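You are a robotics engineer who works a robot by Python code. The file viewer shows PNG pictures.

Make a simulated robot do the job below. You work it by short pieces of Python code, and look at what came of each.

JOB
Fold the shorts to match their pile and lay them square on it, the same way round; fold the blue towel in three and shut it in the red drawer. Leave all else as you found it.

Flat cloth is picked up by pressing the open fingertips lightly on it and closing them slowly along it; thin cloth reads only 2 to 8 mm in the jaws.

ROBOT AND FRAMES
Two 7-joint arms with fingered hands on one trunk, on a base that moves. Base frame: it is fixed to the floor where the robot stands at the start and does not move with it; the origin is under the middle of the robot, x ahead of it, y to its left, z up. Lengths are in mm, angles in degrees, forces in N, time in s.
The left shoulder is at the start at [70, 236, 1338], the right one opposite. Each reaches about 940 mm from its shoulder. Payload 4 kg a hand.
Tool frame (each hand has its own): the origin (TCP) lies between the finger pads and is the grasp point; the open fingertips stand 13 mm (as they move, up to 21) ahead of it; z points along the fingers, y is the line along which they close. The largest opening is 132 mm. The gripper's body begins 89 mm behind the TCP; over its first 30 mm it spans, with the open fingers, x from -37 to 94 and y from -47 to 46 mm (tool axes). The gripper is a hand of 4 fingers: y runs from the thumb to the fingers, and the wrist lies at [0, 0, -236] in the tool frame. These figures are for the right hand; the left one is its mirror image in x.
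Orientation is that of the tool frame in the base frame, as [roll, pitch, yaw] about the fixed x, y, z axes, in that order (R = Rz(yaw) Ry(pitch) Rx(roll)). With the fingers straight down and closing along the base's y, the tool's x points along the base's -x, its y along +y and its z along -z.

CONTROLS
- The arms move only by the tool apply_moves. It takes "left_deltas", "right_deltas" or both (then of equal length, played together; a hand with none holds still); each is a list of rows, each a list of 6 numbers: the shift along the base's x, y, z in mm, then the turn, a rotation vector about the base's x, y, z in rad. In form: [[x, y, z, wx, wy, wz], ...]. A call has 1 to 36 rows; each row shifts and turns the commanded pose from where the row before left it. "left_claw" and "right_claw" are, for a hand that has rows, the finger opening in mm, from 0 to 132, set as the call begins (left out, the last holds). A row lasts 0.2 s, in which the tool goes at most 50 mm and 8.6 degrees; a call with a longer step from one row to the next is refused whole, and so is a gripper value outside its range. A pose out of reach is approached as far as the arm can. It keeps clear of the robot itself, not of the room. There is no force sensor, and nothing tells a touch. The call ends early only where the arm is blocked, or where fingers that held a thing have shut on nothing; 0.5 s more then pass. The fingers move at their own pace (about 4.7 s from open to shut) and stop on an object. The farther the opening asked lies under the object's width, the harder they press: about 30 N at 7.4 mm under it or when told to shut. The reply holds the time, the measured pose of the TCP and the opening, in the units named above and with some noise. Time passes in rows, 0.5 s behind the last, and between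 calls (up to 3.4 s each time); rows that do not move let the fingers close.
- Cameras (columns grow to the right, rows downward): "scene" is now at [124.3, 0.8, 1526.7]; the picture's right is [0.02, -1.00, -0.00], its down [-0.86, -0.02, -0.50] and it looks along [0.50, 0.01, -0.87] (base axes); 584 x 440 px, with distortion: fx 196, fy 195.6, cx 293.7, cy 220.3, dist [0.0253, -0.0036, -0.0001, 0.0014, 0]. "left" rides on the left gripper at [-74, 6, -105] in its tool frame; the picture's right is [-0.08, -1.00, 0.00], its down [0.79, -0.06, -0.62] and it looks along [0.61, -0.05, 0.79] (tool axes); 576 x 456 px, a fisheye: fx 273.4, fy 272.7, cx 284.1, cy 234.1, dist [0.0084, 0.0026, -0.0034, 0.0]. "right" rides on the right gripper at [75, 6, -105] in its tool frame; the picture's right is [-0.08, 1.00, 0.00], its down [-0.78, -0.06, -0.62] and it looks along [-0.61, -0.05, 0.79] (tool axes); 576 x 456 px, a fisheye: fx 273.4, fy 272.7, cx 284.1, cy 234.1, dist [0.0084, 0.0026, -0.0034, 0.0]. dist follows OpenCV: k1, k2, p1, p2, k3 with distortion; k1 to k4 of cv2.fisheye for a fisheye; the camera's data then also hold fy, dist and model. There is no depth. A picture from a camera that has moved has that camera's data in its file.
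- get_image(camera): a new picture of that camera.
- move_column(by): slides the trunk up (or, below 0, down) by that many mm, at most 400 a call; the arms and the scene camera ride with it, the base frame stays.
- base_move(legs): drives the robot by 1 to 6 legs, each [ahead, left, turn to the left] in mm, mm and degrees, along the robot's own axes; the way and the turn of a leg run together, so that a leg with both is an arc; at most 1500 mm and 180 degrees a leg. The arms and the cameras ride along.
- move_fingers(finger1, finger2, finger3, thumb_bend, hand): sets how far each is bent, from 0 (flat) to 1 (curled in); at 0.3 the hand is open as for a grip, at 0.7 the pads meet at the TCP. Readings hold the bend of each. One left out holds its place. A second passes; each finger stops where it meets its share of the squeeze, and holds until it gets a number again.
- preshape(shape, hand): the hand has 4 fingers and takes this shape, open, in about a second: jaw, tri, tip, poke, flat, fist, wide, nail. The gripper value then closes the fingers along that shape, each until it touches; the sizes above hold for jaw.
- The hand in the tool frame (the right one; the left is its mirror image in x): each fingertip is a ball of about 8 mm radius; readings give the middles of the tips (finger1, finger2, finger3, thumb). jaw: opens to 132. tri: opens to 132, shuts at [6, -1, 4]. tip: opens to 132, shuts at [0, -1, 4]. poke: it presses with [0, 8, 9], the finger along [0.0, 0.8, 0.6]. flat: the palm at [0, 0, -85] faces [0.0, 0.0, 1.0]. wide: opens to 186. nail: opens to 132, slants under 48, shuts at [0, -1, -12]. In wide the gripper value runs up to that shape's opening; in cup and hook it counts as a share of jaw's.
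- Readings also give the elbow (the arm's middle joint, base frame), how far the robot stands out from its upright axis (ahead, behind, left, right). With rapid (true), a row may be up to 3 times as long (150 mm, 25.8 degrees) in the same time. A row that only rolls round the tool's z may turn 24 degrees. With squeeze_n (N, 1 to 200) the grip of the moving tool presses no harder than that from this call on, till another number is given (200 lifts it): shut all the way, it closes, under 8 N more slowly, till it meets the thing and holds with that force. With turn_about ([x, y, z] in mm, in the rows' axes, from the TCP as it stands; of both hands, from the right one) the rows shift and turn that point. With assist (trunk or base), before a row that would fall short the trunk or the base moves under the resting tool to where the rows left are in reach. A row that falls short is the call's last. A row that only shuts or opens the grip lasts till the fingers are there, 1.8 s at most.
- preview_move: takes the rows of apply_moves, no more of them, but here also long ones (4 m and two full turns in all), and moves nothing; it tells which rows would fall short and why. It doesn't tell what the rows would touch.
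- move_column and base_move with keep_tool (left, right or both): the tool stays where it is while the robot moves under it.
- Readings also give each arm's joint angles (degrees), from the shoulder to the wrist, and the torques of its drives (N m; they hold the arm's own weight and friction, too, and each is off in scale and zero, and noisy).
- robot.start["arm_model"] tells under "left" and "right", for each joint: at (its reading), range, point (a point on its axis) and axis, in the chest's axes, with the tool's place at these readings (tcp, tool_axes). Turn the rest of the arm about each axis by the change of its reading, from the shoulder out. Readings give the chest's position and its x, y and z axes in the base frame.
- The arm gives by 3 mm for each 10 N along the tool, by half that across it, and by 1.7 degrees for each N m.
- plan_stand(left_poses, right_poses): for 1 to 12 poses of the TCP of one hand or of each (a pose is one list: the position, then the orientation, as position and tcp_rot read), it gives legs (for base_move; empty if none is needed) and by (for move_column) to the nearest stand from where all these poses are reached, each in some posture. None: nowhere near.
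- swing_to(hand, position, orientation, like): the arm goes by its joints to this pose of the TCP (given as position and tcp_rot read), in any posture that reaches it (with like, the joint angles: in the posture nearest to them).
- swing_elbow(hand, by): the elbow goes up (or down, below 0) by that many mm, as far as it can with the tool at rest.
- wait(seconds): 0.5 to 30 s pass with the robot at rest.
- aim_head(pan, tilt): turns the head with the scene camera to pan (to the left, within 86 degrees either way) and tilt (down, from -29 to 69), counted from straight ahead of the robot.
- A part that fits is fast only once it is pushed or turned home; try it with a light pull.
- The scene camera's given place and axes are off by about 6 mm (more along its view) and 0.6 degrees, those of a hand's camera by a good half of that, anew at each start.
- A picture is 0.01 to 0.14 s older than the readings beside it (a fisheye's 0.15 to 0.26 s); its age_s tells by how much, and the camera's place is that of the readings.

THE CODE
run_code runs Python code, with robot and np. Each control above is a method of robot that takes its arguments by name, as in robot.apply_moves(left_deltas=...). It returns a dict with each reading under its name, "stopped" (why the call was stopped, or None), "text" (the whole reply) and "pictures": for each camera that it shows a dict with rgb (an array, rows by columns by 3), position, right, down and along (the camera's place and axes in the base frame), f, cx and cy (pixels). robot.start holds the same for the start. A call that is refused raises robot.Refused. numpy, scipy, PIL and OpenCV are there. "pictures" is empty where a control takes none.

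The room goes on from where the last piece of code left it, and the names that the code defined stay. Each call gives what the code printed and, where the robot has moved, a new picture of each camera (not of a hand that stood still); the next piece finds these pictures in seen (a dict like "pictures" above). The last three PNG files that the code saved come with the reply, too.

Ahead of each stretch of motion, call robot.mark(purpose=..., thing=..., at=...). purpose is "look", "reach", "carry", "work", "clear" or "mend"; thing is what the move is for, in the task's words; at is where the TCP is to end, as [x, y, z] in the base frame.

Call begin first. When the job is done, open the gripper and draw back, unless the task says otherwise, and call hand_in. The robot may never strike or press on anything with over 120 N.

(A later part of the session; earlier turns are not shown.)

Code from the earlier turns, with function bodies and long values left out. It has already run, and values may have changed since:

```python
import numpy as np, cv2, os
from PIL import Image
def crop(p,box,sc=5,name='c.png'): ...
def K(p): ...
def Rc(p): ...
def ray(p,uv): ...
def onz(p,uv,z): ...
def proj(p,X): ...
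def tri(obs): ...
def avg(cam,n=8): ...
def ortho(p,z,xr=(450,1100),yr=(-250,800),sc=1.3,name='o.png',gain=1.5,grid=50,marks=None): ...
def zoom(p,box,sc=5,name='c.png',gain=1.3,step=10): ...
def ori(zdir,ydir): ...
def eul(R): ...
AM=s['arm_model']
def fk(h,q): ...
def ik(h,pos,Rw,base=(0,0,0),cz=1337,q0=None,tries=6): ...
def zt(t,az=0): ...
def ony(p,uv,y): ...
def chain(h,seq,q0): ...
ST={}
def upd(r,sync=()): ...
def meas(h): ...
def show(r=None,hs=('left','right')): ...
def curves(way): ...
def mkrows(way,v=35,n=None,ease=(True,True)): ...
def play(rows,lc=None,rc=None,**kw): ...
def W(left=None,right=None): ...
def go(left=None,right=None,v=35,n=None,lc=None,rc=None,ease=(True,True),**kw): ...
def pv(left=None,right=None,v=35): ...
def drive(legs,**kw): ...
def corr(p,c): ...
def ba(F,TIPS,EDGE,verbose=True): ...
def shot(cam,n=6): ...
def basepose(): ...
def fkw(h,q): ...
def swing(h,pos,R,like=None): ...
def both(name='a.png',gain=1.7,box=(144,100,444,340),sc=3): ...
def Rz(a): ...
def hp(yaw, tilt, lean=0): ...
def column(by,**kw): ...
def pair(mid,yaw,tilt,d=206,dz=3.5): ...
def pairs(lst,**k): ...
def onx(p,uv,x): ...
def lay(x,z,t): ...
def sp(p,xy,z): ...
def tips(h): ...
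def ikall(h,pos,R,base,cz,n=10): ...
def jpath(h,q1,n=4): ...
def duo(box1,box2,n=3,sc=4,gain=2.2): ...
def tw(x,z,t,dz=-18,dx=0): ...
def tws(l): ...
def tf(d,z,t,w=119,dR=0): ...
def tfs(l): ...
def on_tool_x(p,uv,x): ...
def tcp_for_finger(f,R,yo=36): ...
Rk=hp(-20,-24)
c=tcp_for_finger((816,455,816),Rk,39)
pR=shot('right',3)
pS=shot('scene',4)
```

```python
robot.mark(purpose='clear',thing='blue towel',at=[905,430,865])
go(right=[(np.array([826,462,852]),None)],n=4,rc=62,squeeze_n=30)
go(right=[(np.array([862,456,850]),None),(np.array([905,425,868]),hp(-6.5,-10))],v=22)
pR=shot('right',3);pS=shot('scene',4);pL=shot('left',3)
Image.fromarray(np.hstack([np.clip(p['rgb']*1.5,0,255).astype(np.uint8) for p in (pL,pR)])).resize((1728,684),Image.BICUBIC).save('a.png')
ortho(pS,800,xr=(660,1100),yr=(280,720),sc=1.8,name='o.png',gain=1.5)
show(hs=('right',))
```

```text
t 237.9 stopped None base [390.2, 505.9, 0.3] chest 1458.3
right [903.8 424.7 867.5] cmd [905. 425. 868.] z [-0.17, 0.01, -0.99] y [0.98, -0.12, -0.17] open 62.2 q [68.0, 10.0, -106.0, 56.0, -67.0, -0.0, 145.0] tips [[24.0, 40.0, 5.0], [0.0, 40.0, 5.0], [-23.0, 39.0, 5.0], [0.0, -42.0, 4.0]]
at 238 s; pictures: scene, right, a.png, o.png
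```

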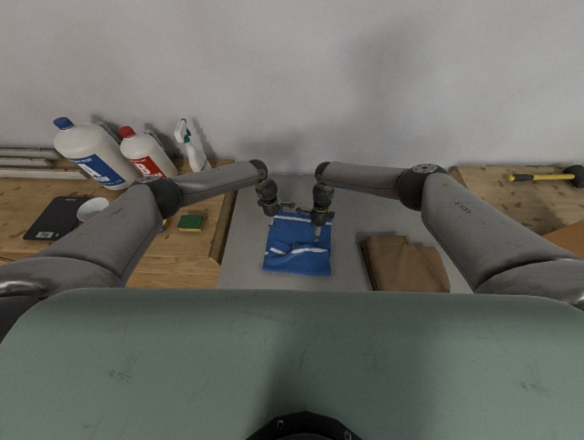

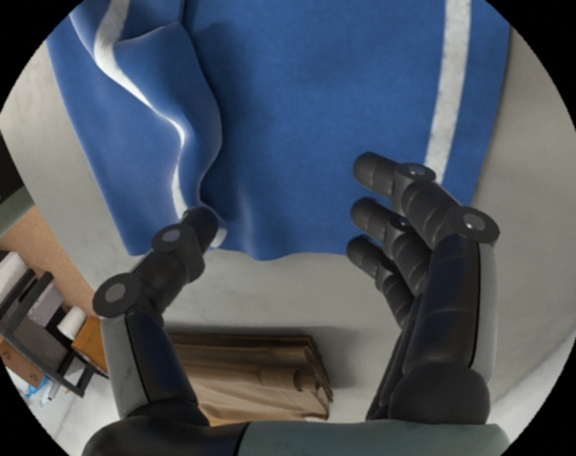

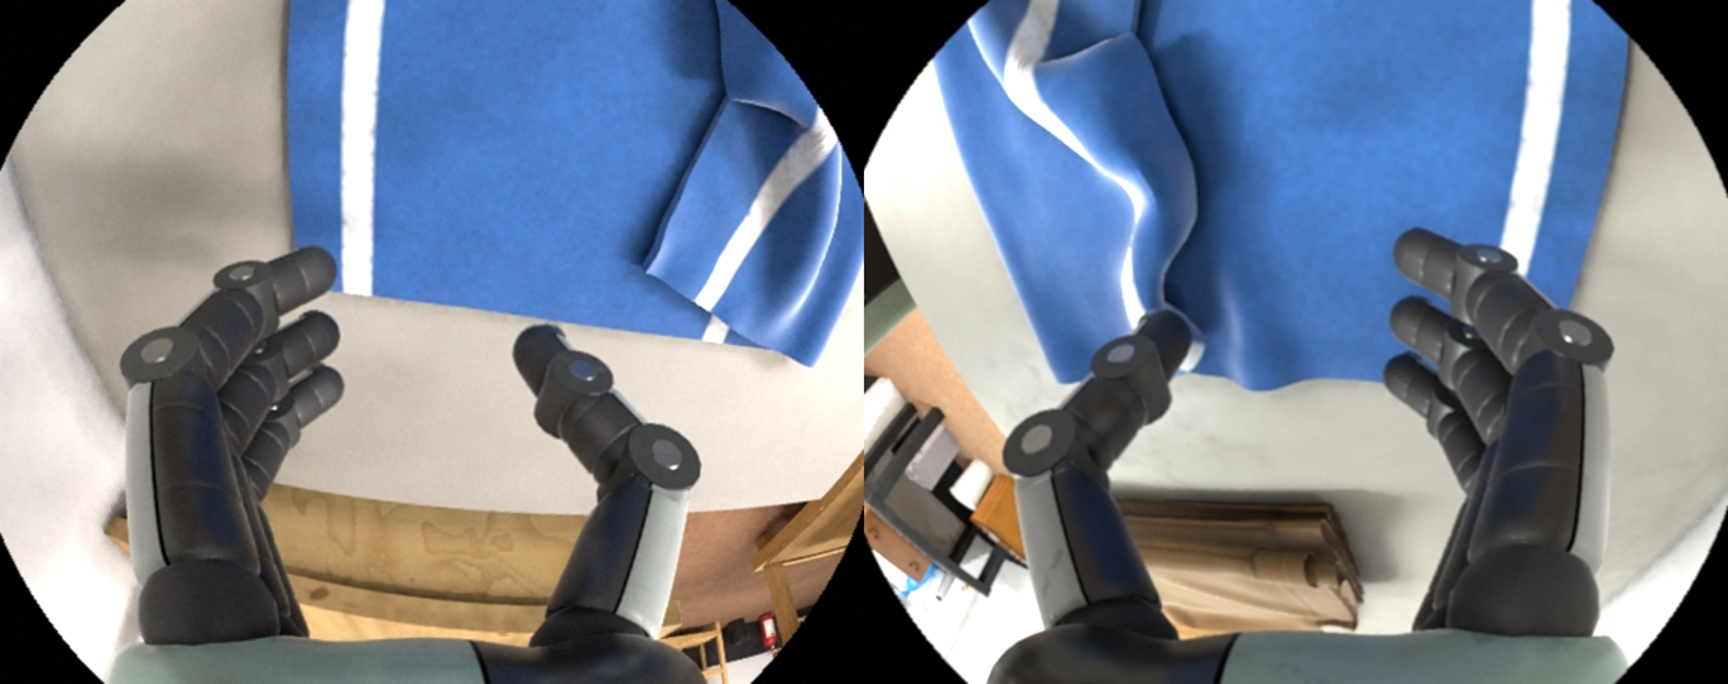

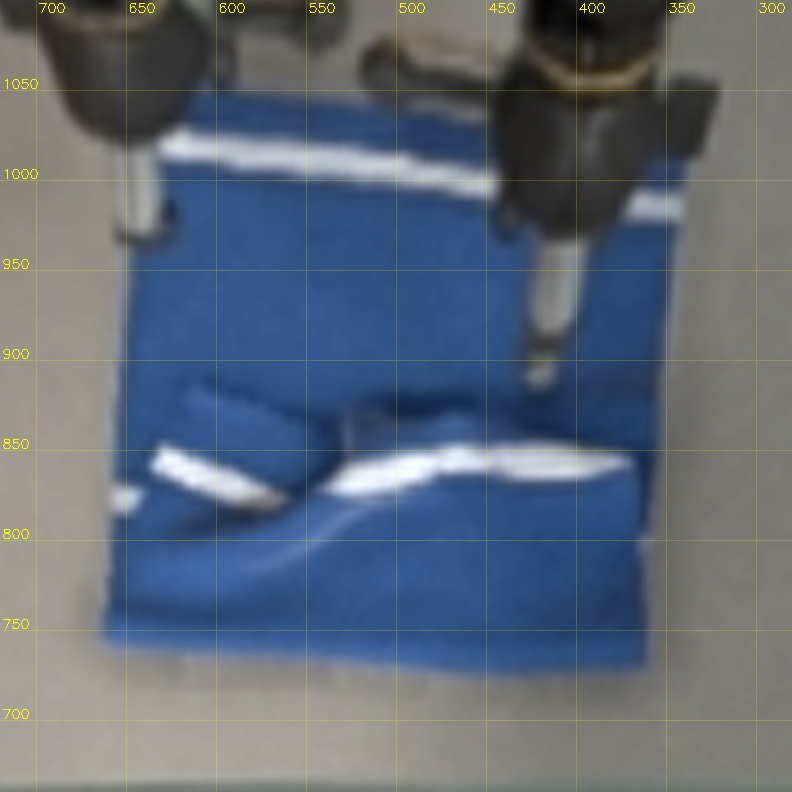

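```python
L,R=tf(45,872,0);print(L[0],R[0])
robot.mark(purpose='reach',thing='far end of the blue towel',at=R[0].round().tolist())
pv(right=[R])
go(right=[(np.array([950,380,875]),hp(-6.5,0))],v=30)
pR=shot('right',4);pS=shot('scene',6)
zoom(pR,(0,0,240,280),sc=3,name='a.png',gain=1.6,step=20)
zoom(pS,(250,200,345,290),sc=9,name='c.png',gain=1.6,step=10)
show(hs=('right',))
```

```text
[1003.3  610.8  872. ] [976.4 374.4 872. ]
4 rows: every row is in reach
right fingertips at the last pose, as now bent (base frame): [[1016.0, 393.0, 867.0], [1014.0, 370.0, 867.0], [1011.0, 347.0, 867.0], [934.0, 379.0, 868.0]]
t 239.2 stopped None base [390.2, 505.9, 0.3] chest 1458.3
right [948.6 379.2 874.6] cmd [950. 380. 875.] z [-0.0, -0.0, -1.0] y [0.99, -0.12, -0.0] open 62.2 q [69.0, 17.0, -106.0, 63.0, -61.0, -8.0, 144.0] tips [[24.0, 40.0, 5.0], [0.0, 40.0, 5.0], [-23.0, 39.0, 5.0], [0.0, -42.0, 4.0]]
at 239 s; pictures: scene, right, a.png, c.png
```

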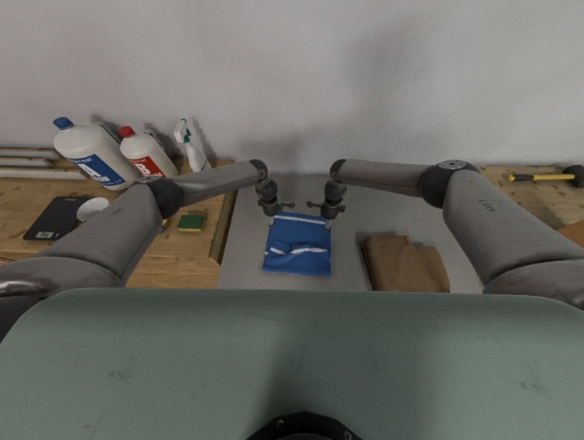

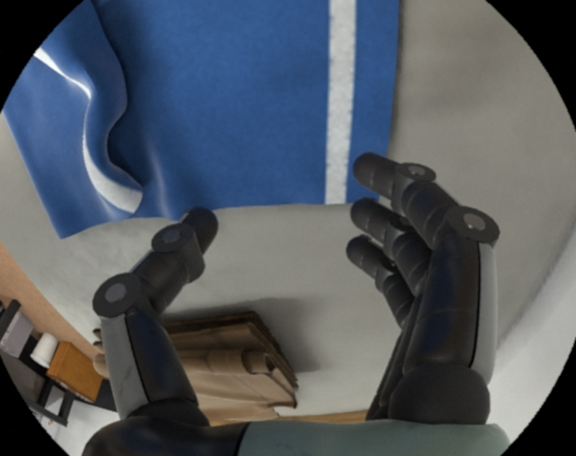

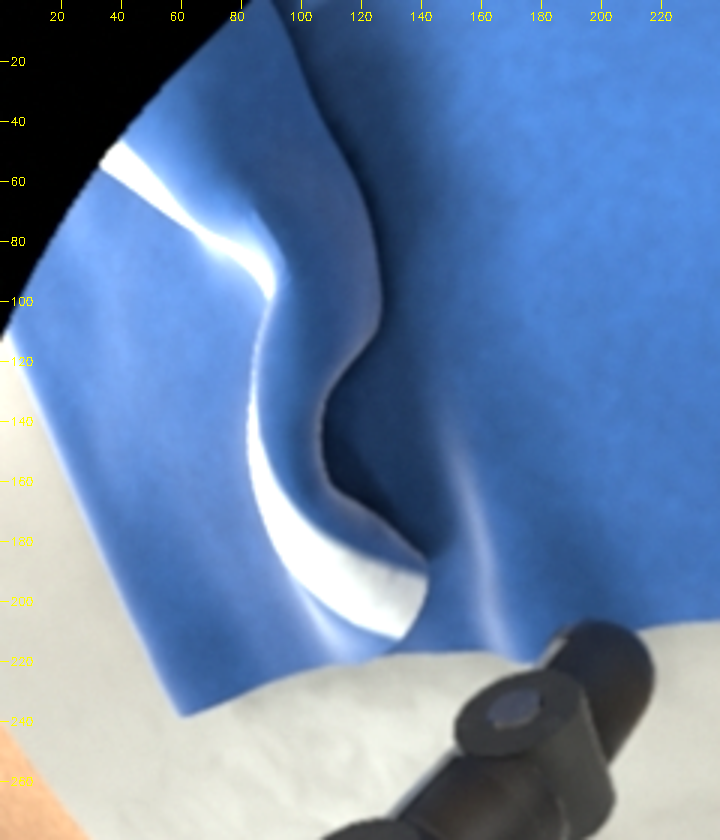

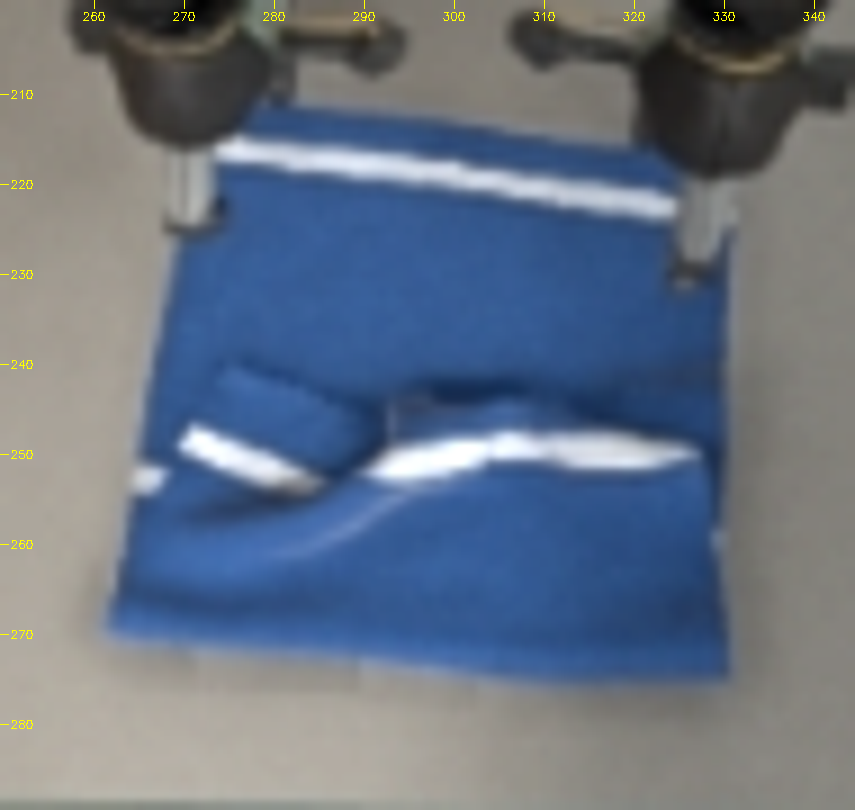

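```python
pL=shot('left',3)
print('nose scene',onz(pS,[(261.3,270.3),(270,271.5),(280,272),(295,273.3),(310,275.3),(320,275.6),(330.7,275.6)],806).round().tolist())
print('nose R',onz(pR,[(61,238),(45,200),(25,155),(3,110)],810).round().tolist())
print('nose L',onz(pL,[(540,244),(552,220),(570,185)],810).round().tolist())
NL=np.array([739.,620]);NR=np.array([724.,402])
yawN=-3
u=Rz(yawN).apply([1,0,0])[:2]
gL=np.r_[NL+u*10,814.5];gR=np.r_[NR+u*10,811]
RN=hp(yawN,3)
up=np.array([0,0,1.])
pv(left=[(gL+[45,0,68],RN),(gL+up*25,RN),(gL,RN),(gL+[0,0,230],RN),(gL+[-70,-20,130],RN),(gL+[50,-20,15],hp(0,-12))],right=[(gR+[45,0,68],RN),(gR+up*25,RN),(gR,RN),(gR+[0,0,230],RN),(gR+[-55,-20,130],RN),(gR+[65,-20,15],hp(0,-12))])
```

```text
nose scene [[740.0, 662.0, 806.0], [736.0, 624.0, 806.0], [735.0, 580.0, 806.0], [731.0, 515.0, 806.0], [724.0, 451.0, 806.0], [724.0, 408.0, 806.0], [725.0, 362.0, 806.0]]
nose R [[715.0, 361.0, 810.0], [727.0, 405.0, 810.0], [732.0, 453.0, 810.0], [726.0, 502.0, 810.0]]
nose L [[730.0, 672.0, 810.0], [730.0, 643.0, 810.0], [725.0, 605.0, 810.0]]
25 rows: left hand would fall short: row 15, 16 (row 15: joint 6 at its end (1 is at the shoulder); short by 24.0 mm and 0.0 degrees; another posture of the arm reaches the last pose; with assist the robot looks for a place from which the rows are in reach)
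right hand would fall short: row 13, 14, 15 (row 13: joint 5, 7 at its end (1 is at the shoulder); short by 38.0 mm and 1.0 degrees; another posture of the arm reaches the last pose; with assist the robot looks for a place from which the rows are in reach)
left fingertips at the last pose, as now bent (base frame): [[832.0, 575.0, 818.0], [832.0, 598.0, 818.0], [832.0, 621.0, 818.0], [761.0, 598.0, 835.0]]
right fingertips at the last pose, as now bent (base frame): [[835.0, 404.0, 813.0], [835.0, 381.0, 813.0], [835.0, 358.0, 813.0], [757.0, 381.0, 831.0]]
at 239 s; pictures: scene
```

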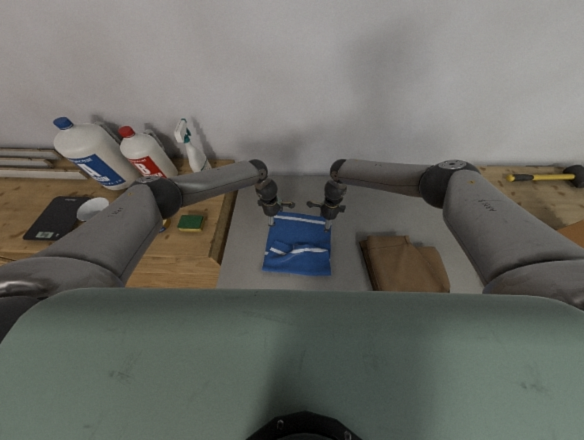

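```python
print(AM['left']['range'])
def pathLR(tl_=18):
    Lp=[(gL+up*25,RN),(gL,RN),(gL+[0,0,110],hp(-3,10)),(gL+[-10,-5,225],hp(-2,tl_)),(gL+[-70,-15,130],hp(0,12)),(gL+[-10,-15,70],hp(0,0)),(gL+[50,-15,15],hp(0,-12))]
    Rp=[(gR+up*25,RN),(gR,RN),(gR+[0,0,110],hp(-3,10)),(gR+[-5,-5,225],hp(-2,tl_)),(gR+[-55,-15,130],hp(0,12)),(gR+[5,-15,70],hp(0,0)),(gR+[65,-15,15],hp(0,-12))]
    return Lp,Rp
Lp,Rp=pathLR()
for base,cz in [((260,495,0),1458),((290,495,0),1458),((230,495,0),1420)]:
    print(base,cz)
    for h,P in(('left',Lp),('right',Rp)):
        q=np.array(ST[h+'_joint angles'])
        for p,R in P:
            e,q,el=ik(h,p,R,base,cz,q0=q,tries=1);print('  ',h,p.round(),e,q,el)
```

```text
[[-66.0, 170.0], [-23.0, 147.0], [-147.0, 147.0], [2.0, 144.0], [-84.0, 84.0], [-115.0, 115.0], [-172.0, 172.0]]
(260, 495, 0) 1458
   left [749. 619. 840.] 0.0 [ 55.  24. -92.  76. -62. -28. 132.] [ 602.  846. 1269.]
   left [749. 619. 814.] 0.0 [ 53.  23. -94.  71. -58. -27. 129.] [ 598.  836. 1259.]
   left [749. 619. 924.] 0.0 [ 60.  31. -90.  95. -69. -35. 145.] [ 604.  885. 1303.]
   left [ 739.  614. 1040.] 0.0 [ 74.  34. -93. 116. -81. -35. 168.] [ 626.  898. 1372.]
   left [679. 604. 944.] 0.0 [ 64.  31. -99. 111. -73. -40. 166.] [ 612.  884. 1317.]
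   left [739. 604. 884.] 0.0 [ 63.  23. -98.  82. -67. -21. 146.] [ 626.  840. 1305.]
   left [799. 604. 830.] 0.0 [  63.   -4. -118.   24.  -65.   17.  125.] [ 633.  678. 1290.]
   right [734. 401. 836.] 0.0 [  63.   19. -109.   78.  -56.  -21.  150.] [ 631.  177. 1299.]
   right [734. 401. 811.] 0.0 [  61.   17. -110.   73.  -53.  -21.  147.] [ 626.  187. 1286.]
   right [734. 401. 921.] 0.0 [  70.   24. -106.   96.  -64.  -30.  162.] [ 638.  144. 1339.]
   right [ 729.  396. 1036.] 18.3 [ 70.  32. -91. 114. -81. -36. 169.] [ 624.  100. 1355.]
   right [679. 386. 941.] 0.0 [ 62.  31. -97. 110. -74. -41. 165.] [ 606.  106. 1308.]
   right [739. 386. 881.] 0.0 [ 61.  23. -96.  81. -68. -23. 144.] [ 622.  151. 1298.]
   right [799. 386. 826.] 0.0 [  64.   -4. -123.   25.  -62.   21.  129.] [ 634.  313. 1291.]
(290, 495, 0) 1458
   left [749. 619. 840.] 0.0 [ 54.  27. -93.  82. -62. -31. 135.] [ 623.  859. 1265.]
   left [749. 619. 814.] 0.0 [ 52.  25. -94.  78. -58. -30. 132.] [ 619.  851. 1255.]
   left [749. 619. 924.] 0.0 [ 59.  33. -91. 101. -70. -37. 149.] [ 627.  893. 1299.]
   left [ 739.  614. 1040.] 10.9 [ 72.  36. -93. 121. -81. -37. 169.] [ 646.  911. 1365.]
   left [679. 604. 944.] 0.0 [ 56.  32. -91. 114. -81. -46. 169.] [ 619.  889. 1283.]
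   left [739. 604. 884.] 0.0 [ 55.  26. -88.  87. -73. -30. 146.] [ 631.  856. 1274.]
   left [799. 604. 830.] 0.0 [ 58.   6. -93.  39. -72.  -8. 122.] [ 659.  738. 1275.]
   right [734. 401. 836.] 0.0 [  63.   21. -110.   84.  -56.  -25.  153.] [ 656.  166. 1295.]
   right [734. 401. 811.] 0.0 [  60.   19. -111.   79.  -53.  -24.  151.] [ 651.  175. 1283.]
   right [734. 401. 921.] 0.0 [  69.   25. -107.  102.  -65.  -33.  166.] [ 665.  138. 1335.]
   right [ 729.  396. 1036.] 30.6 [ 67.  35. -89. 119. -81. -39. 169.] [ 640.   85. 1342.]
   right [679. 386. 941.] 0.0 [ 58.  32. -95. 114. -78. -45. 169.] [ 626.  103. 1294.]
   right [739. 386. 881.] 0.0 [ 58.  26. -93.  87. -70. -27. 147.] [ 639.  137. 1285.]
   right [799. 386. 826.] 0.0 [ 60.   6. -99.  39. -69.  -3. 124.] [ 662.  257. 1280.]
(230, 495, 0) 1420
   left [749. 619. 840.] 0.0 [ 59.  24. -90.  75. -67. -25. 133.] [ 586.  842. 1251.]
   left [749. 619. 814.] 0.0 [ 57.  22. -92.  71. -63. -25. 130.] [ 583.  834. 1241.]
   left [749. 619. 924.] 0.0 [ 64.  30. -88.  94. -74. -31. 145.] [ 588.  880. 1286.]
   left [ 739.  614. 1040.] 0.0 [ 81.  33. -94. 114. -81. -28. 167.] [ 606.  895. 1371.]
   left [679. 604. 944.] 0.0 [ 71.  31. -99. 111. -75. -33. 168.] [ 599.  881. 1315.]
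   left [739. 604. 884.] 0.0 [ 69.  22. -99.  81. -70. -16. 147.] [ 612.  835. 1298.]
   left [799. 604. 830.] 0.0 [  70.   -5. -133.   28.  -59.   32.  136.] [ 619.  676. 1285.]
   right [734. 401. 836.] 0.0 [  68.   19. -107.   77.  -60.  -18.  151.] [ 612.  177. 1284.]
   right [734. 401. 811.] 0.0 [  65.   17. -108.   73.  -57.  -18.  148.] [ 609.  187. 1271.]
   right [734. 401. 921.] 0.0 [  75.   24. -104.   96.  -67.  -25.  162.] [ 618.  145. 1327.]
   right [ 729.  396. 1036.] 17.1 [ 79.  31. -92. 112. -81. -29. 169.] [ 609.  106. 1359.]
   right [679. 386. 941.] 0.0 [ 70.  31. -98. 110. -75. -34. 167.] [ 596.  109. 1309.]
   right [739. 386. 881.] 0.0 [ 68.  22. -98.  80. -70. -17. 146.] [ 610.  156. 1293.]
   right [799. 386. 826.] 0.0 [  70.   -6. -135.   27.  -58.   33.  136.] [ 617.  318. 1282.]
at 239 s; pictures: none, as the robot has not moved
```

```python
robot.mark(purpose='reach',thing='first crease of the blue towel',at=gR.round().tolist())
drive([[-120,-10,-0.3]])
show()
pv(left=[(gL+[25,0,62],RN),(gL+up*28,RN)],right=[(gR+[25,0,62],RN),(gR+up*28,RN)])
go(left=[(gL+[25,0,62],RN),(gL+up*28,RN)],right=[(gR+[25,0,62],RN),(gR+up*28,RN)],v=28,lc=52,rc=52)
show()
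pR=shot('right',3);pL=shot('left',3)
Image.fromarray(np.hstack([np.clip(p['rgb']*1.5,0,255).astype(np.uint8) for p in (pL,pR)])).resize((1728,684),Image.BICUBIC).save('a.png')
```

```text
t 241.0 stopped None base [268.7, 495.9, -0.1] chest 1458.3
left [853.4 605.3 886.2] cmd [853.4 605.3 886.2] z [0.14, -0.01, -0.99] y [0.98, -0.12, 0.14] open 55.7 q [62.0, 19.0, -91.0, 66.0, -62.0, -24.0, 124.0] tips [[-22.0, 37.0, 5.0], [-0.0, 36.0, 4.0], [23.0, 35.0, 5.0], [-0.0, -37.0, 2.0]]
right [827.7 366.5 875.5] cmd [827.7 366.5 875.5] z [-0.0, -0.0, -1.0] y [0.99, -0.12, -0.0] open 62.2 q [69.0, 17.0, -106.0, 63.0, -61.0, -8.0, 144.0] tips [[24.0, 40.0, 5.0], [0.0, 40.0, 5.0], [-23.0, 39.0, 5.0], [0.0, -42.0, 4.0]]
5 rows: every row is in reach
left fingertips at the last pose, as now bent (base frame): [[785.0, 595.0, 839.0], [786.0, 618.0, 839.0], [786.0, 641.0, 839.0], [712.0, 622.0, 837.0]]
right fingertips at the last pose, as now bent (base frame): [[775.0, 423.0, 836.0], [774.0, 400.0, 836.0], [773.0, 377.0, 836.0], [694.0, 404.0, 833.0]]
t 242.6 stopped None base [269.1, 495.8, -0.1] chest 1458.9
left [749.7 620.  842.1] cmd [749.  619.5 842.5] z [0.05, -0.0, -1.0] y [1.0, -0.05, 0.05] open 51.4 q [54.0, 26.0, -92.0, 79.0, -62.0, -30.0, 134.0] tips [[-23.0, 34.0, 5.0], [-1.0, 34.0, 5.0], [23.0, 34.0, 5.0], [0.0, -35.0, 3.0]]
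right [735.  401.7 839. ] cmd [734.  401.5 839. ] z [0.06, -0.0, -1.0] y [1.0, -0.06, 0.06] open 51.8 q [63.0, 20.0, -109.0, 81.0, -57.0, -24.0, 152.0] tips [[23.0, 34.0, 4.0], [0.0, 34.0, 5.0], [-23.0, 34.0, 5.0], [0.0, -35.0, 3.0]]
at 243 s; pictures: scene, right, left, a.png
```

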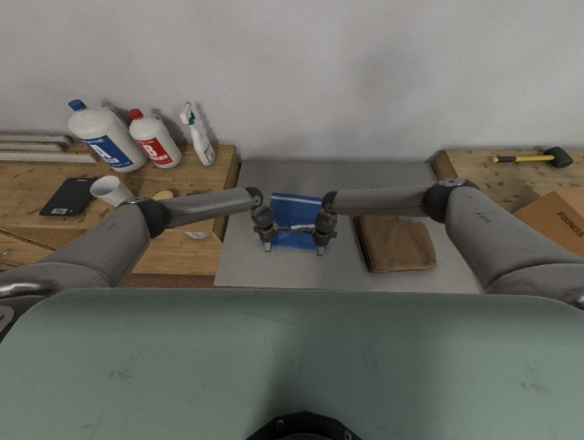

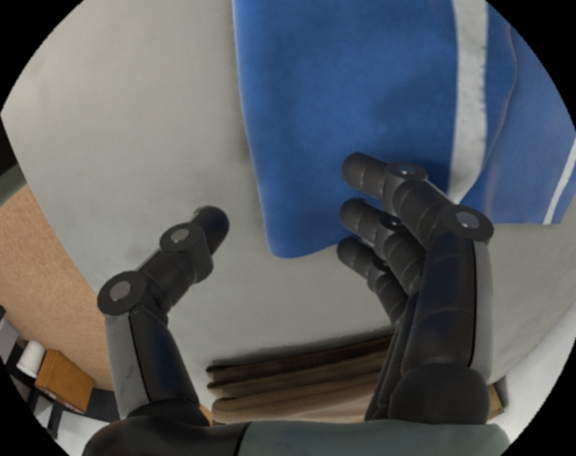

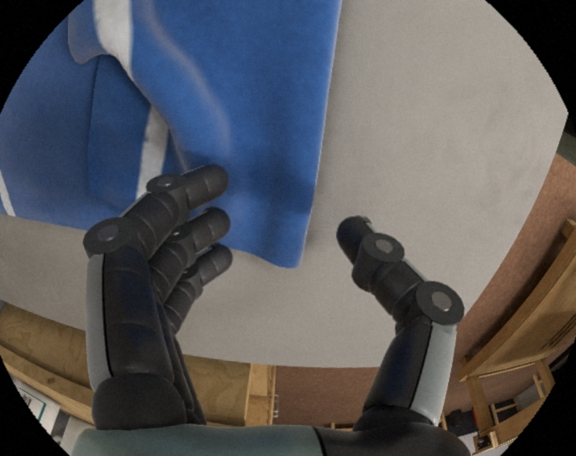

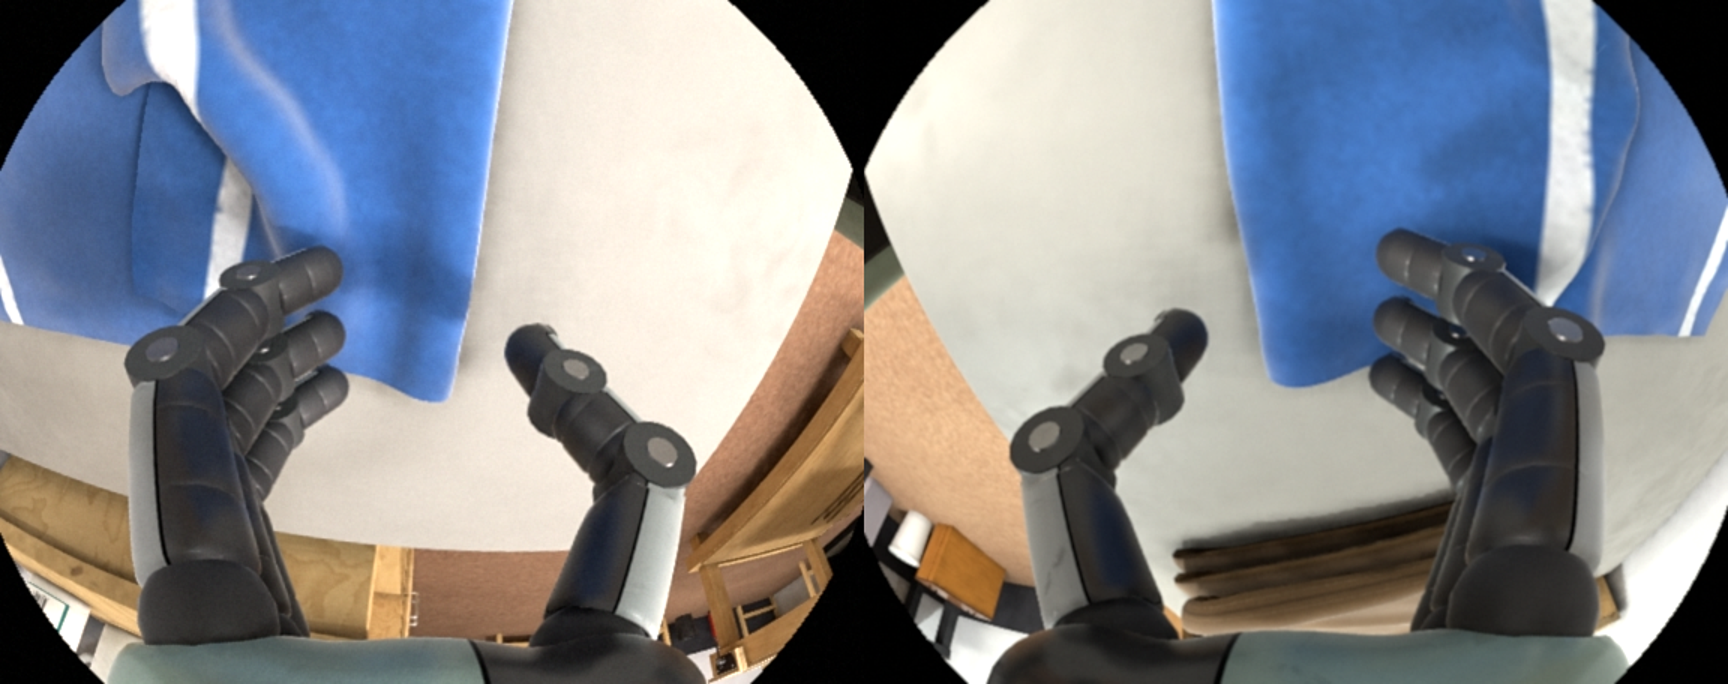

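```python
print('nose R',onz(pR,[(273,254),(262,205),(250,150),(238,70)],810).round().tolist())
print('nose L',onz(pL,[(300,266),(312,205),(322,140),(333,60)],810).round().tolist())
print('side R',onz(pR,[(285,258),(330,246)],816).round().tolist(),'side L',onz(pL,[(290,267),(240,250)],814).round().tolist())
```

```text
nose R [[725.0, 360.0, 810.0], [724.0, 397.0, 810.0], [723.0, 430.0, 810.0], [724.0, 471.0, 810.0]]
nose L [[739.0, 672.0, 810.0], [735.0, 623.0, 810.0], [733.0, 584.0, 810.0], [731.0, 544.0, 810.0]]
side R [[732.0, 361.0, 816.0], [761.0, 366.0, 816.0]] side L [[746.0, 669.0, 814.0], [778.0, 657.0, 814.0]]
at 243 s; pictures: none, as the robot has not moved
```

```python
gL=np.array([746,621,814.5]);gR=np.array([734,403,811.])
go(left=[(gL,RN)],right=[(gR,RN)],n=4)
show()
robot.mark(purpose='work',thing='blue towel, second fold',at=[800,390,830])
r=play({'left':np.zeros((12,6)),'right':np.zeros((12,6))},lc=0,rc=0,squeeze_n=28)
go(left=[(gL+[2,0,40],hp(-3,6))],right=[(gR+[2,0,40],hp(-3,6))],n=4)
show()
```

```text
t 243.9 stopped None base [269.1, 495.8, -0.1] chest 1459.3
left [748.4 620.5 819. ] cmd [746.  621.  814.5] z [0.07, -0.01, -1.0] y [1.0, -0.05, 0.07] open 51.8 q [52.0, 24.0, -93.0, 75.0, -58.0, -30.0, 130.0] tips [[-23.0, 34.0, 5.0], [-1.0, 34.0, 5.0], [23.0, 34.0, 5.0], [0.0, -35.0, 3.0]]
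right [735.6 403.2 817.2] cmd [734. 403. 811.] z [0.07, -0.01, -1.0] y [1.0, -0.06, 0.07] open 51.8 q [61.0, 18.0, -109.0, 76.0, -54.0, -24.0, 149.0] tips [[23.0, 33.0, 6.0], [0.0, 33.0, 5.0], [-24.0, 33.0, 5.0], [0.0, -35.0, 3.0]]
t 250.7 stopped None base [269.0, 495.8, -0.1] chest 1457.7
left [748.8 620.1 854.3] cmd [748.  621.  854.5] z [0.1, -0.01, -0.99] y [0.99, -0.05, 0.1] open 1.9 q [54.0, 28.0, -91.0, 85.0, -62.0, -33.0, 135.0] tips [[-23.0, 12.0, 3.0], [-0.0, 21.0, 5.0], [23.0, 9.0, 1.0], [0.0, 2.0, 2.0]]
right [736.7 404.8 850.7] cmd [736. 403. 851.] z [0.1, -0.0, -0.99] y [0.99, -0.05, 0.1] open 5.3 q [64.0, 21.0, -109.0, 85.0, -57.0, -27.0, 154.0] tips [[23.0, 12.0, 3.0], [-0.0, 21.0, 4.0], [-23.0, 7.0, 2.0], [0.0, -1.0, 1.0]]
at 251 s; pictures: scene, right, left
```

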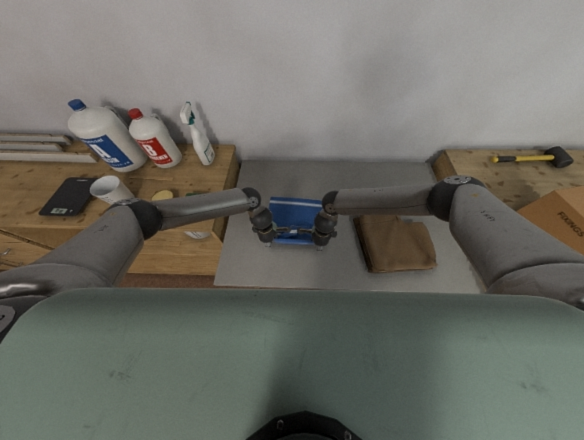

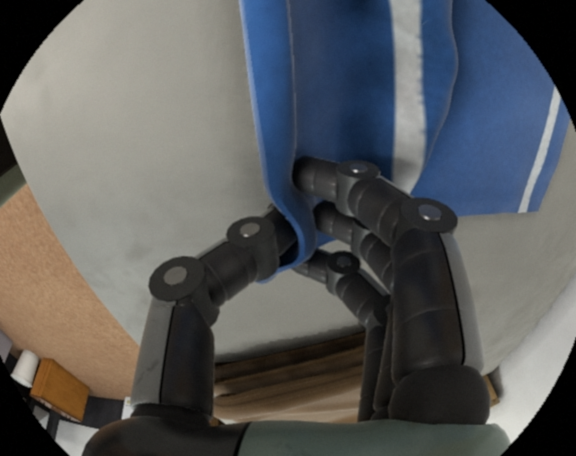

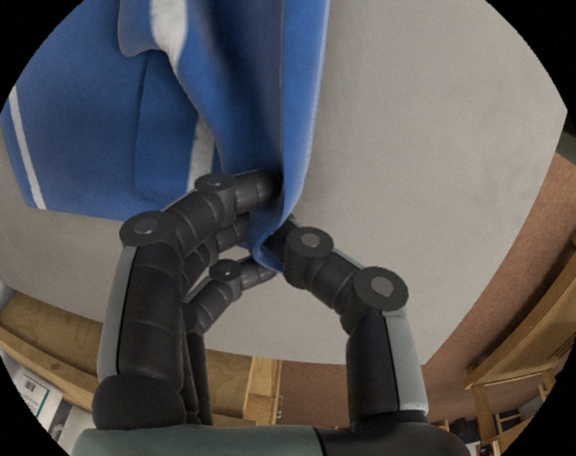

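```python
def tw(x,y,z,t,yaw=-2,half=110.5,dz=3.5):
    u=Rz(yaw).apply([0,1,0]);m=np.array([x,y,z],float)
    return (m+u*half+[0,0,dz/2],hp(yaw,t)),(m-u*half-[0,0,dz/2],hp(yaw,t))
def tws(l): a=[tw(*x) for x in l];return [p[0] for p in a],[p[1] for p in a]
Lp,Rp=tws([(745,510,930,12,-3),(745,505,1020,17,-2)])
pv(Lp,Rp)
```

```text
6 rows: every row is in reach
left fingertips at the last pose, as now bent (base frame): [[760.0, 592.0, 1022.0], [771.0, 615.0, 1023.0], [760.0, 638.0, 1022.0], [752.0, 616.0, 1021.0]]
right fingertips at the last pose, as now bent (base frame): [[755.0, 418.0, 1018.0], [763.0, 394.0, 1019.0], [749.0, 372.0, 1018.0], [741.0, 395.0, 1017.0]]
at 251 s; pictures: scene
```

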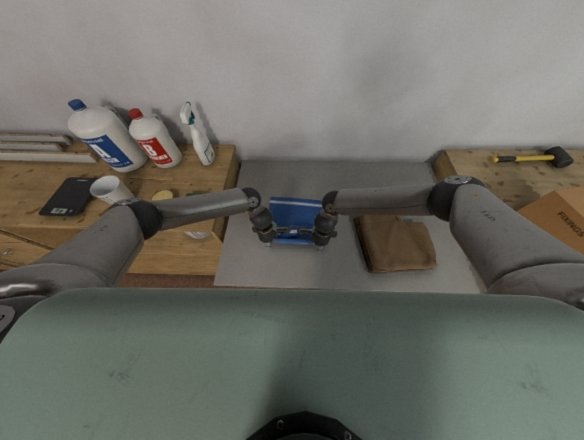

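```python
go(Lp,Rp,v=24)
show()
pR=shot('right',3);pL=shot('left',3);pS=shot('scene',4)
Image.fromarray(np.hstack([np.clip(p['rgb']*1.5,0,255).astype(np.uint8) for p in (pL,pR)])).resize((1728,684),Image.BICUBIC).save('a.png')
zoom(pS,(240,170,360,290),sc=7,name='c.png',gain=1.6,step=10)
```

```text
t 252.9 stopped None base [269.1, 495.8, -0.1] chest 1458.5
left [ 749.5  613.4 1021.4] cmd [ 748.9  615.4 1021.8] z [0.29, -0.01, -0.96] y [0.96, -0.04, 0.29] open 1.4 q [74.0, 34.0, -96.0, 114.0, -78.0, -35.0, 166.0] tips [[-23.0, 12.0, 3.0], [0.0, 22.0, 6.0], [23.0, 8.0, 2.0], [1.0, 2.0, 1.0]]
right [ 742.5  396.2 1017.9] cmd [ 741.1  394.6 1018.3] z [0.29, -0.0, -0.96] y [0.96, -0.03, 0.29] open 4.9 q [69.0, 30.0, -91.0, 113.0, -84.0, -38.0, 173.0] tips [[22.0, 12.0, 4.0], [-0.0, 21.0, 4.0], [-23.0, 7.0, 2.0], [-0.0, 0.0, 2.0]]
at 253 s; pictures: scene, right, left, a.png, c.png
```

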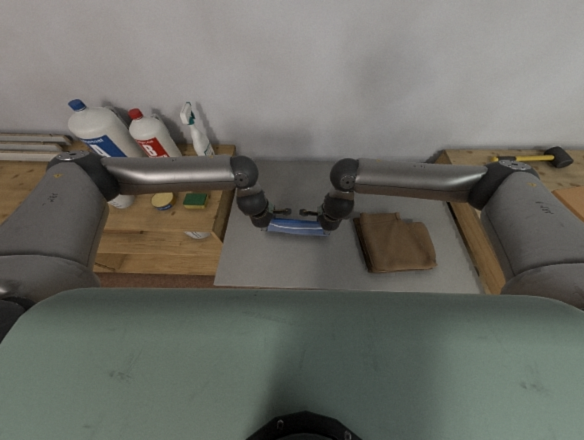

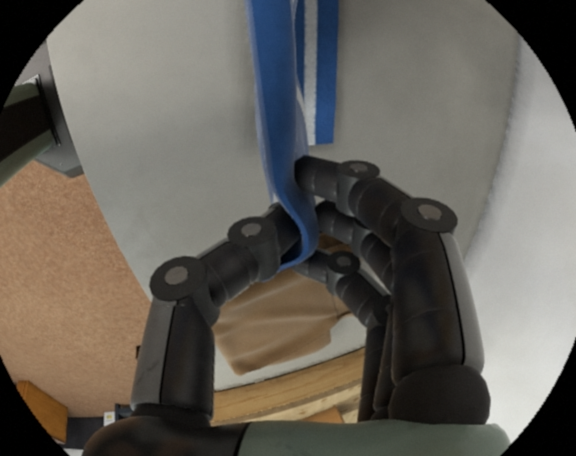

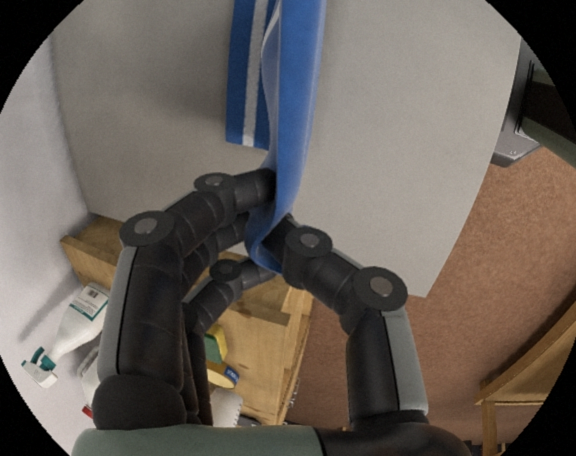

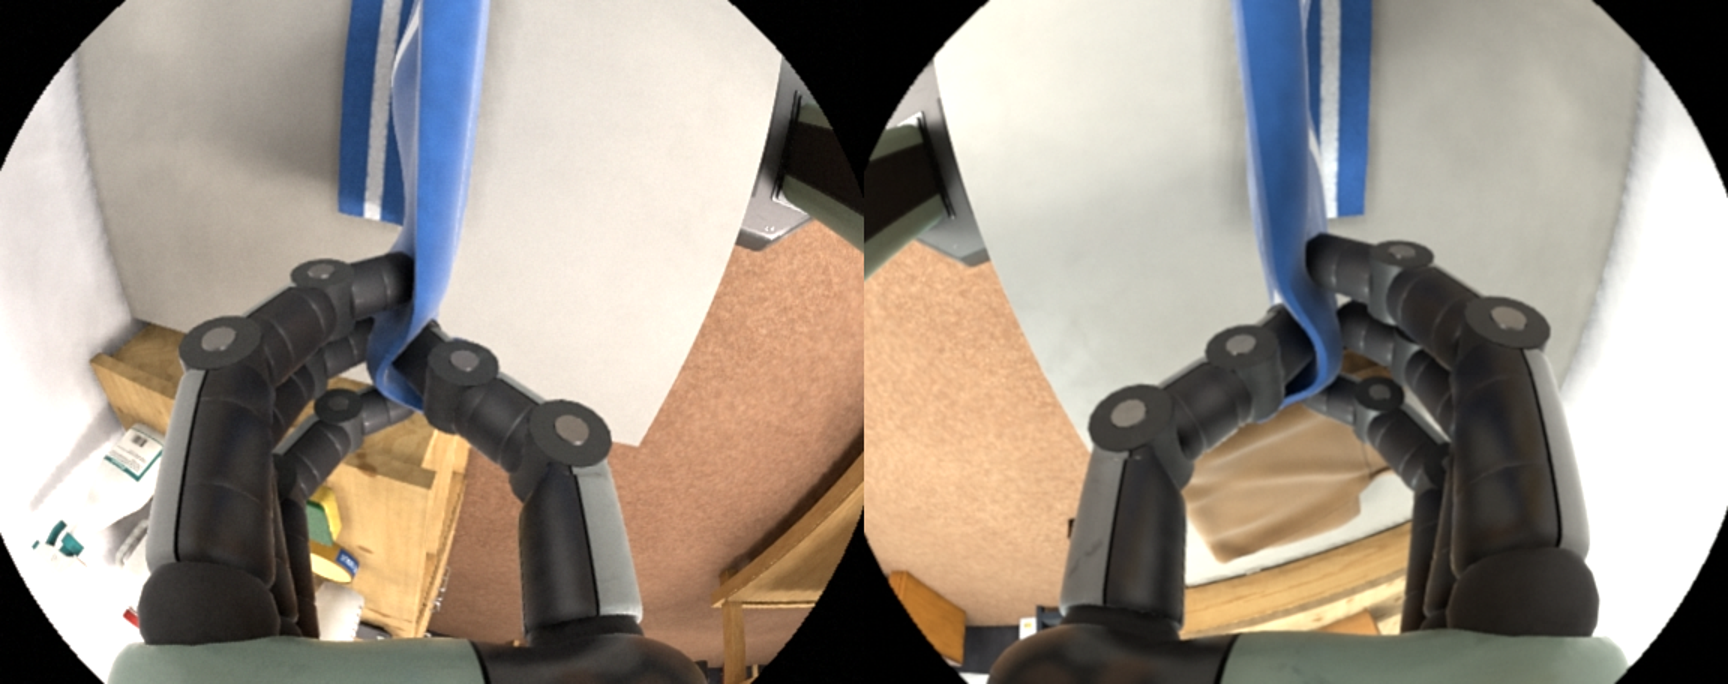

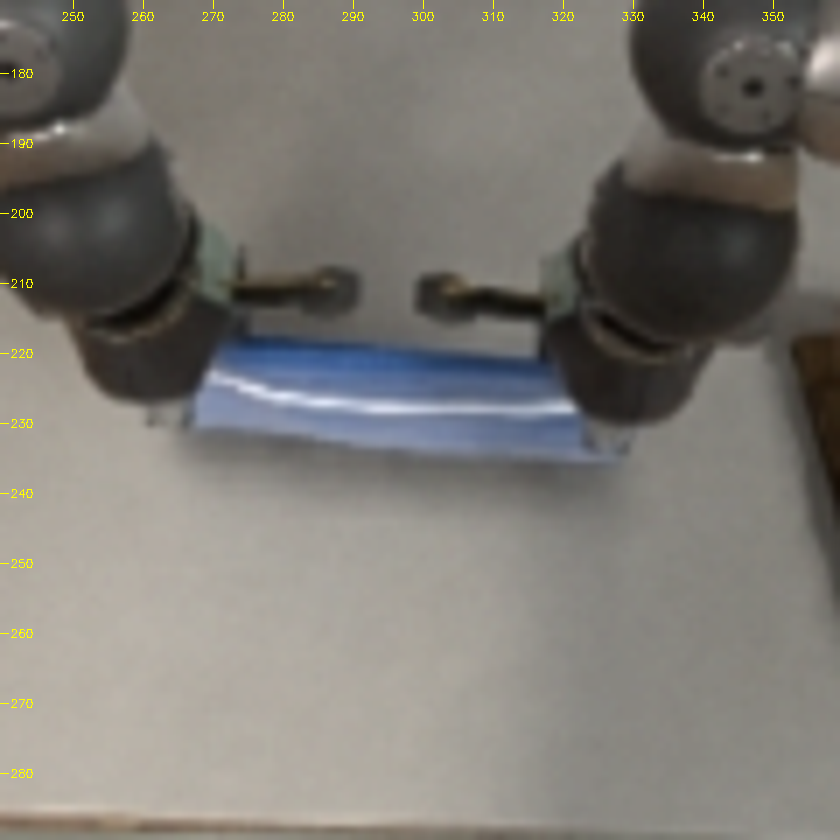

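```python
zoom(pR,(240,0,360,180),sc=6,name='a.png',gain=1.7,step=10)
zoom(pL,(210,0,330,180),sc=6,name='b.png',gain=1.7,step=10)
print('R',onz(pR,[(333,143),(337,70),(339,5),(310,145)],800).round().tolist())
print('L',onz(pL,[(226,141),(229,70),(235,5),(265,150)],800).round().tolist())
```

```text
R [[872.0, 349.0, 800.0], [882.0, 447.0, 800.0], [890.0, 531.0, 800.0], [839.0, 352.0, 800.0]]
L [[897.0, 649.0, 800.0], [890.0, 552.0, 800.0], [883.0, 467.0, 800.0], [840.0, 656.0, 800.0]]
at 253 s; pictures: a.png, b.png
```

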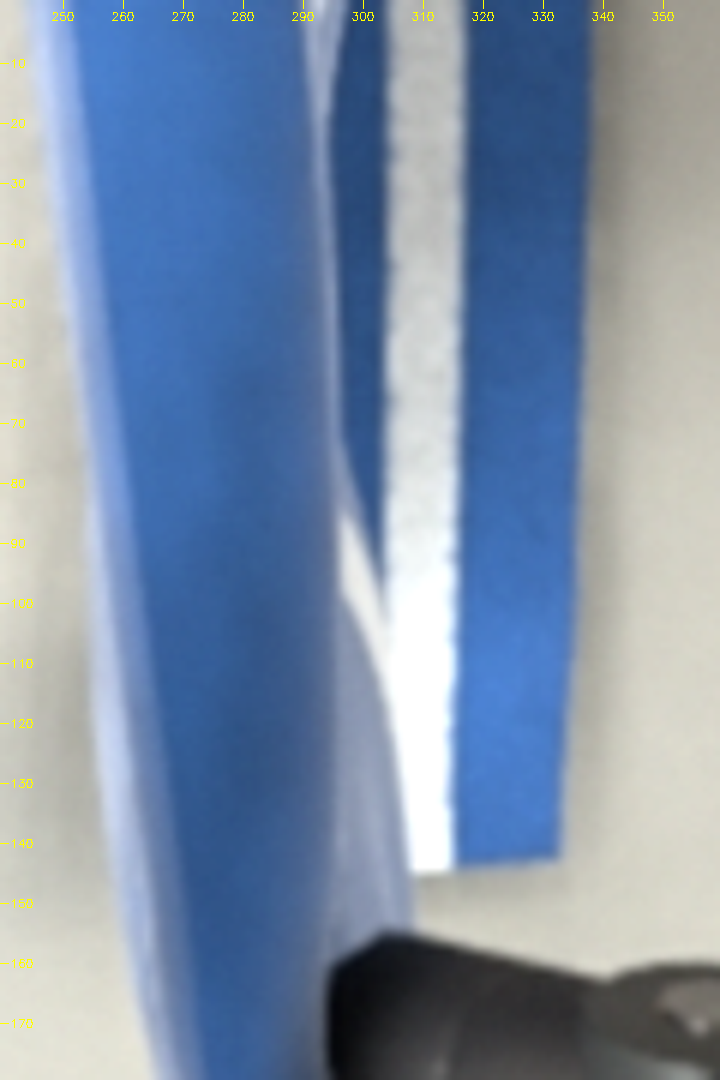

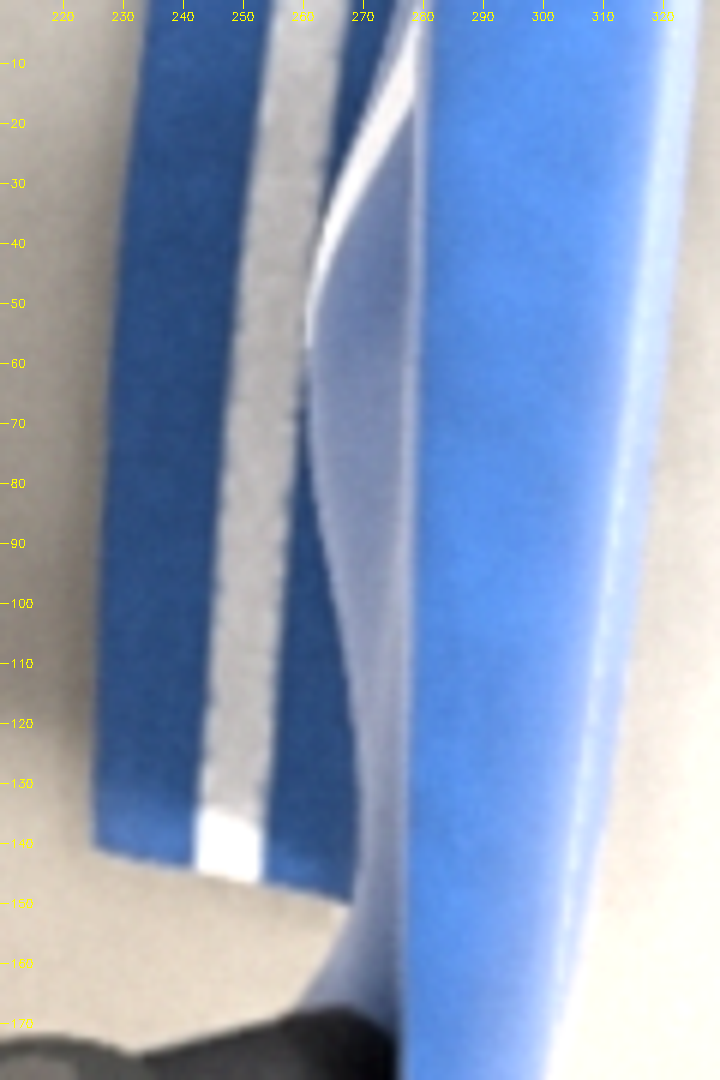

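```python
Z0=806 # TCP z for h=0
Lp,Rp=tws([(731,506,Z0+170,13,-3.5),(724,507,Z0+142,10,-4.2)])
L2,R2=tws([(764,505,Z0+114,5,-4.5),(809,502,Z0+70,0,-4.8),(839,500,Z0+38,-4,-4.8),(853,499,826,-6,-4.8)])
pv(Lp+L2,Rp+R2)
robot.mark(purpose='work',thing='blue towel, second fold',at=R2[-1][0].round().tolist())
go(Lp,Rp,v=18)
show()
pR=shot('right',3);pL=shot('left',3);pS=shot('scene',4)
Image.fromarray(np.hstack([np.clip(p['rgb']*1.5,0,255).astype(np.uint8) for p in (pL,pR)])).resize((1728,684),Image.BICUBIC).save('a.png')
zoom(pS,(240,170,360,290),sc=7,name='c.png',gain=1.6,step=10)
```

```text
9 rows: every row is in reach
left fingertips at the last pose, as now bent (base frame): [[872.0, 586.0, 823.0], [885.0, 608.0, 819.0], [873.0, 632.0, 825.0], [866.0, 609.0, 826.0]]
right fingertips at the last pose, as now bent (base frame): [[858.0, 411.0, 819.0], [865.0, 388.0, 817.0], [850.0, 366.0, 821.0], [844.0, 389.0, 823.0]]
t 254.9 stopped None base [269.1, 495.8, -0.1] chest 1458.4
left [733.1 616.  949.7] cmd [732.1 617.2 949.7] z [0.17, -0.01, -0.98] y [0.98, -0.07, 0.18] open 1.6 q [69.0, 32.0, -100.0, 105.0, -69.0, -32.0, 155.0] tips [[-23.0, 12.0, 3.0], [1.0, 22.0, 5.0], [23.0, 8.0, 2.0], [1.0, 2.0, 1.0]]
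right [716.8 398.9 946.9] cmd [715.9 396.8 946.2] z [0.18, -0.01, -0.98] y [0.98, -0.07, 0.18] open 4.8 q [67.0, 27.0, -100.0, 105.0, -73.0, -35.0, 169.0] tips [[23.0, 12.0, 4.0], [-0.0, 21.0, 4.0], [-23.0, 8.0, 0.0], [-0.0, 0.0, 2.0]]
at 255 s; pictures: scene, right, left, a.png, c.png
```

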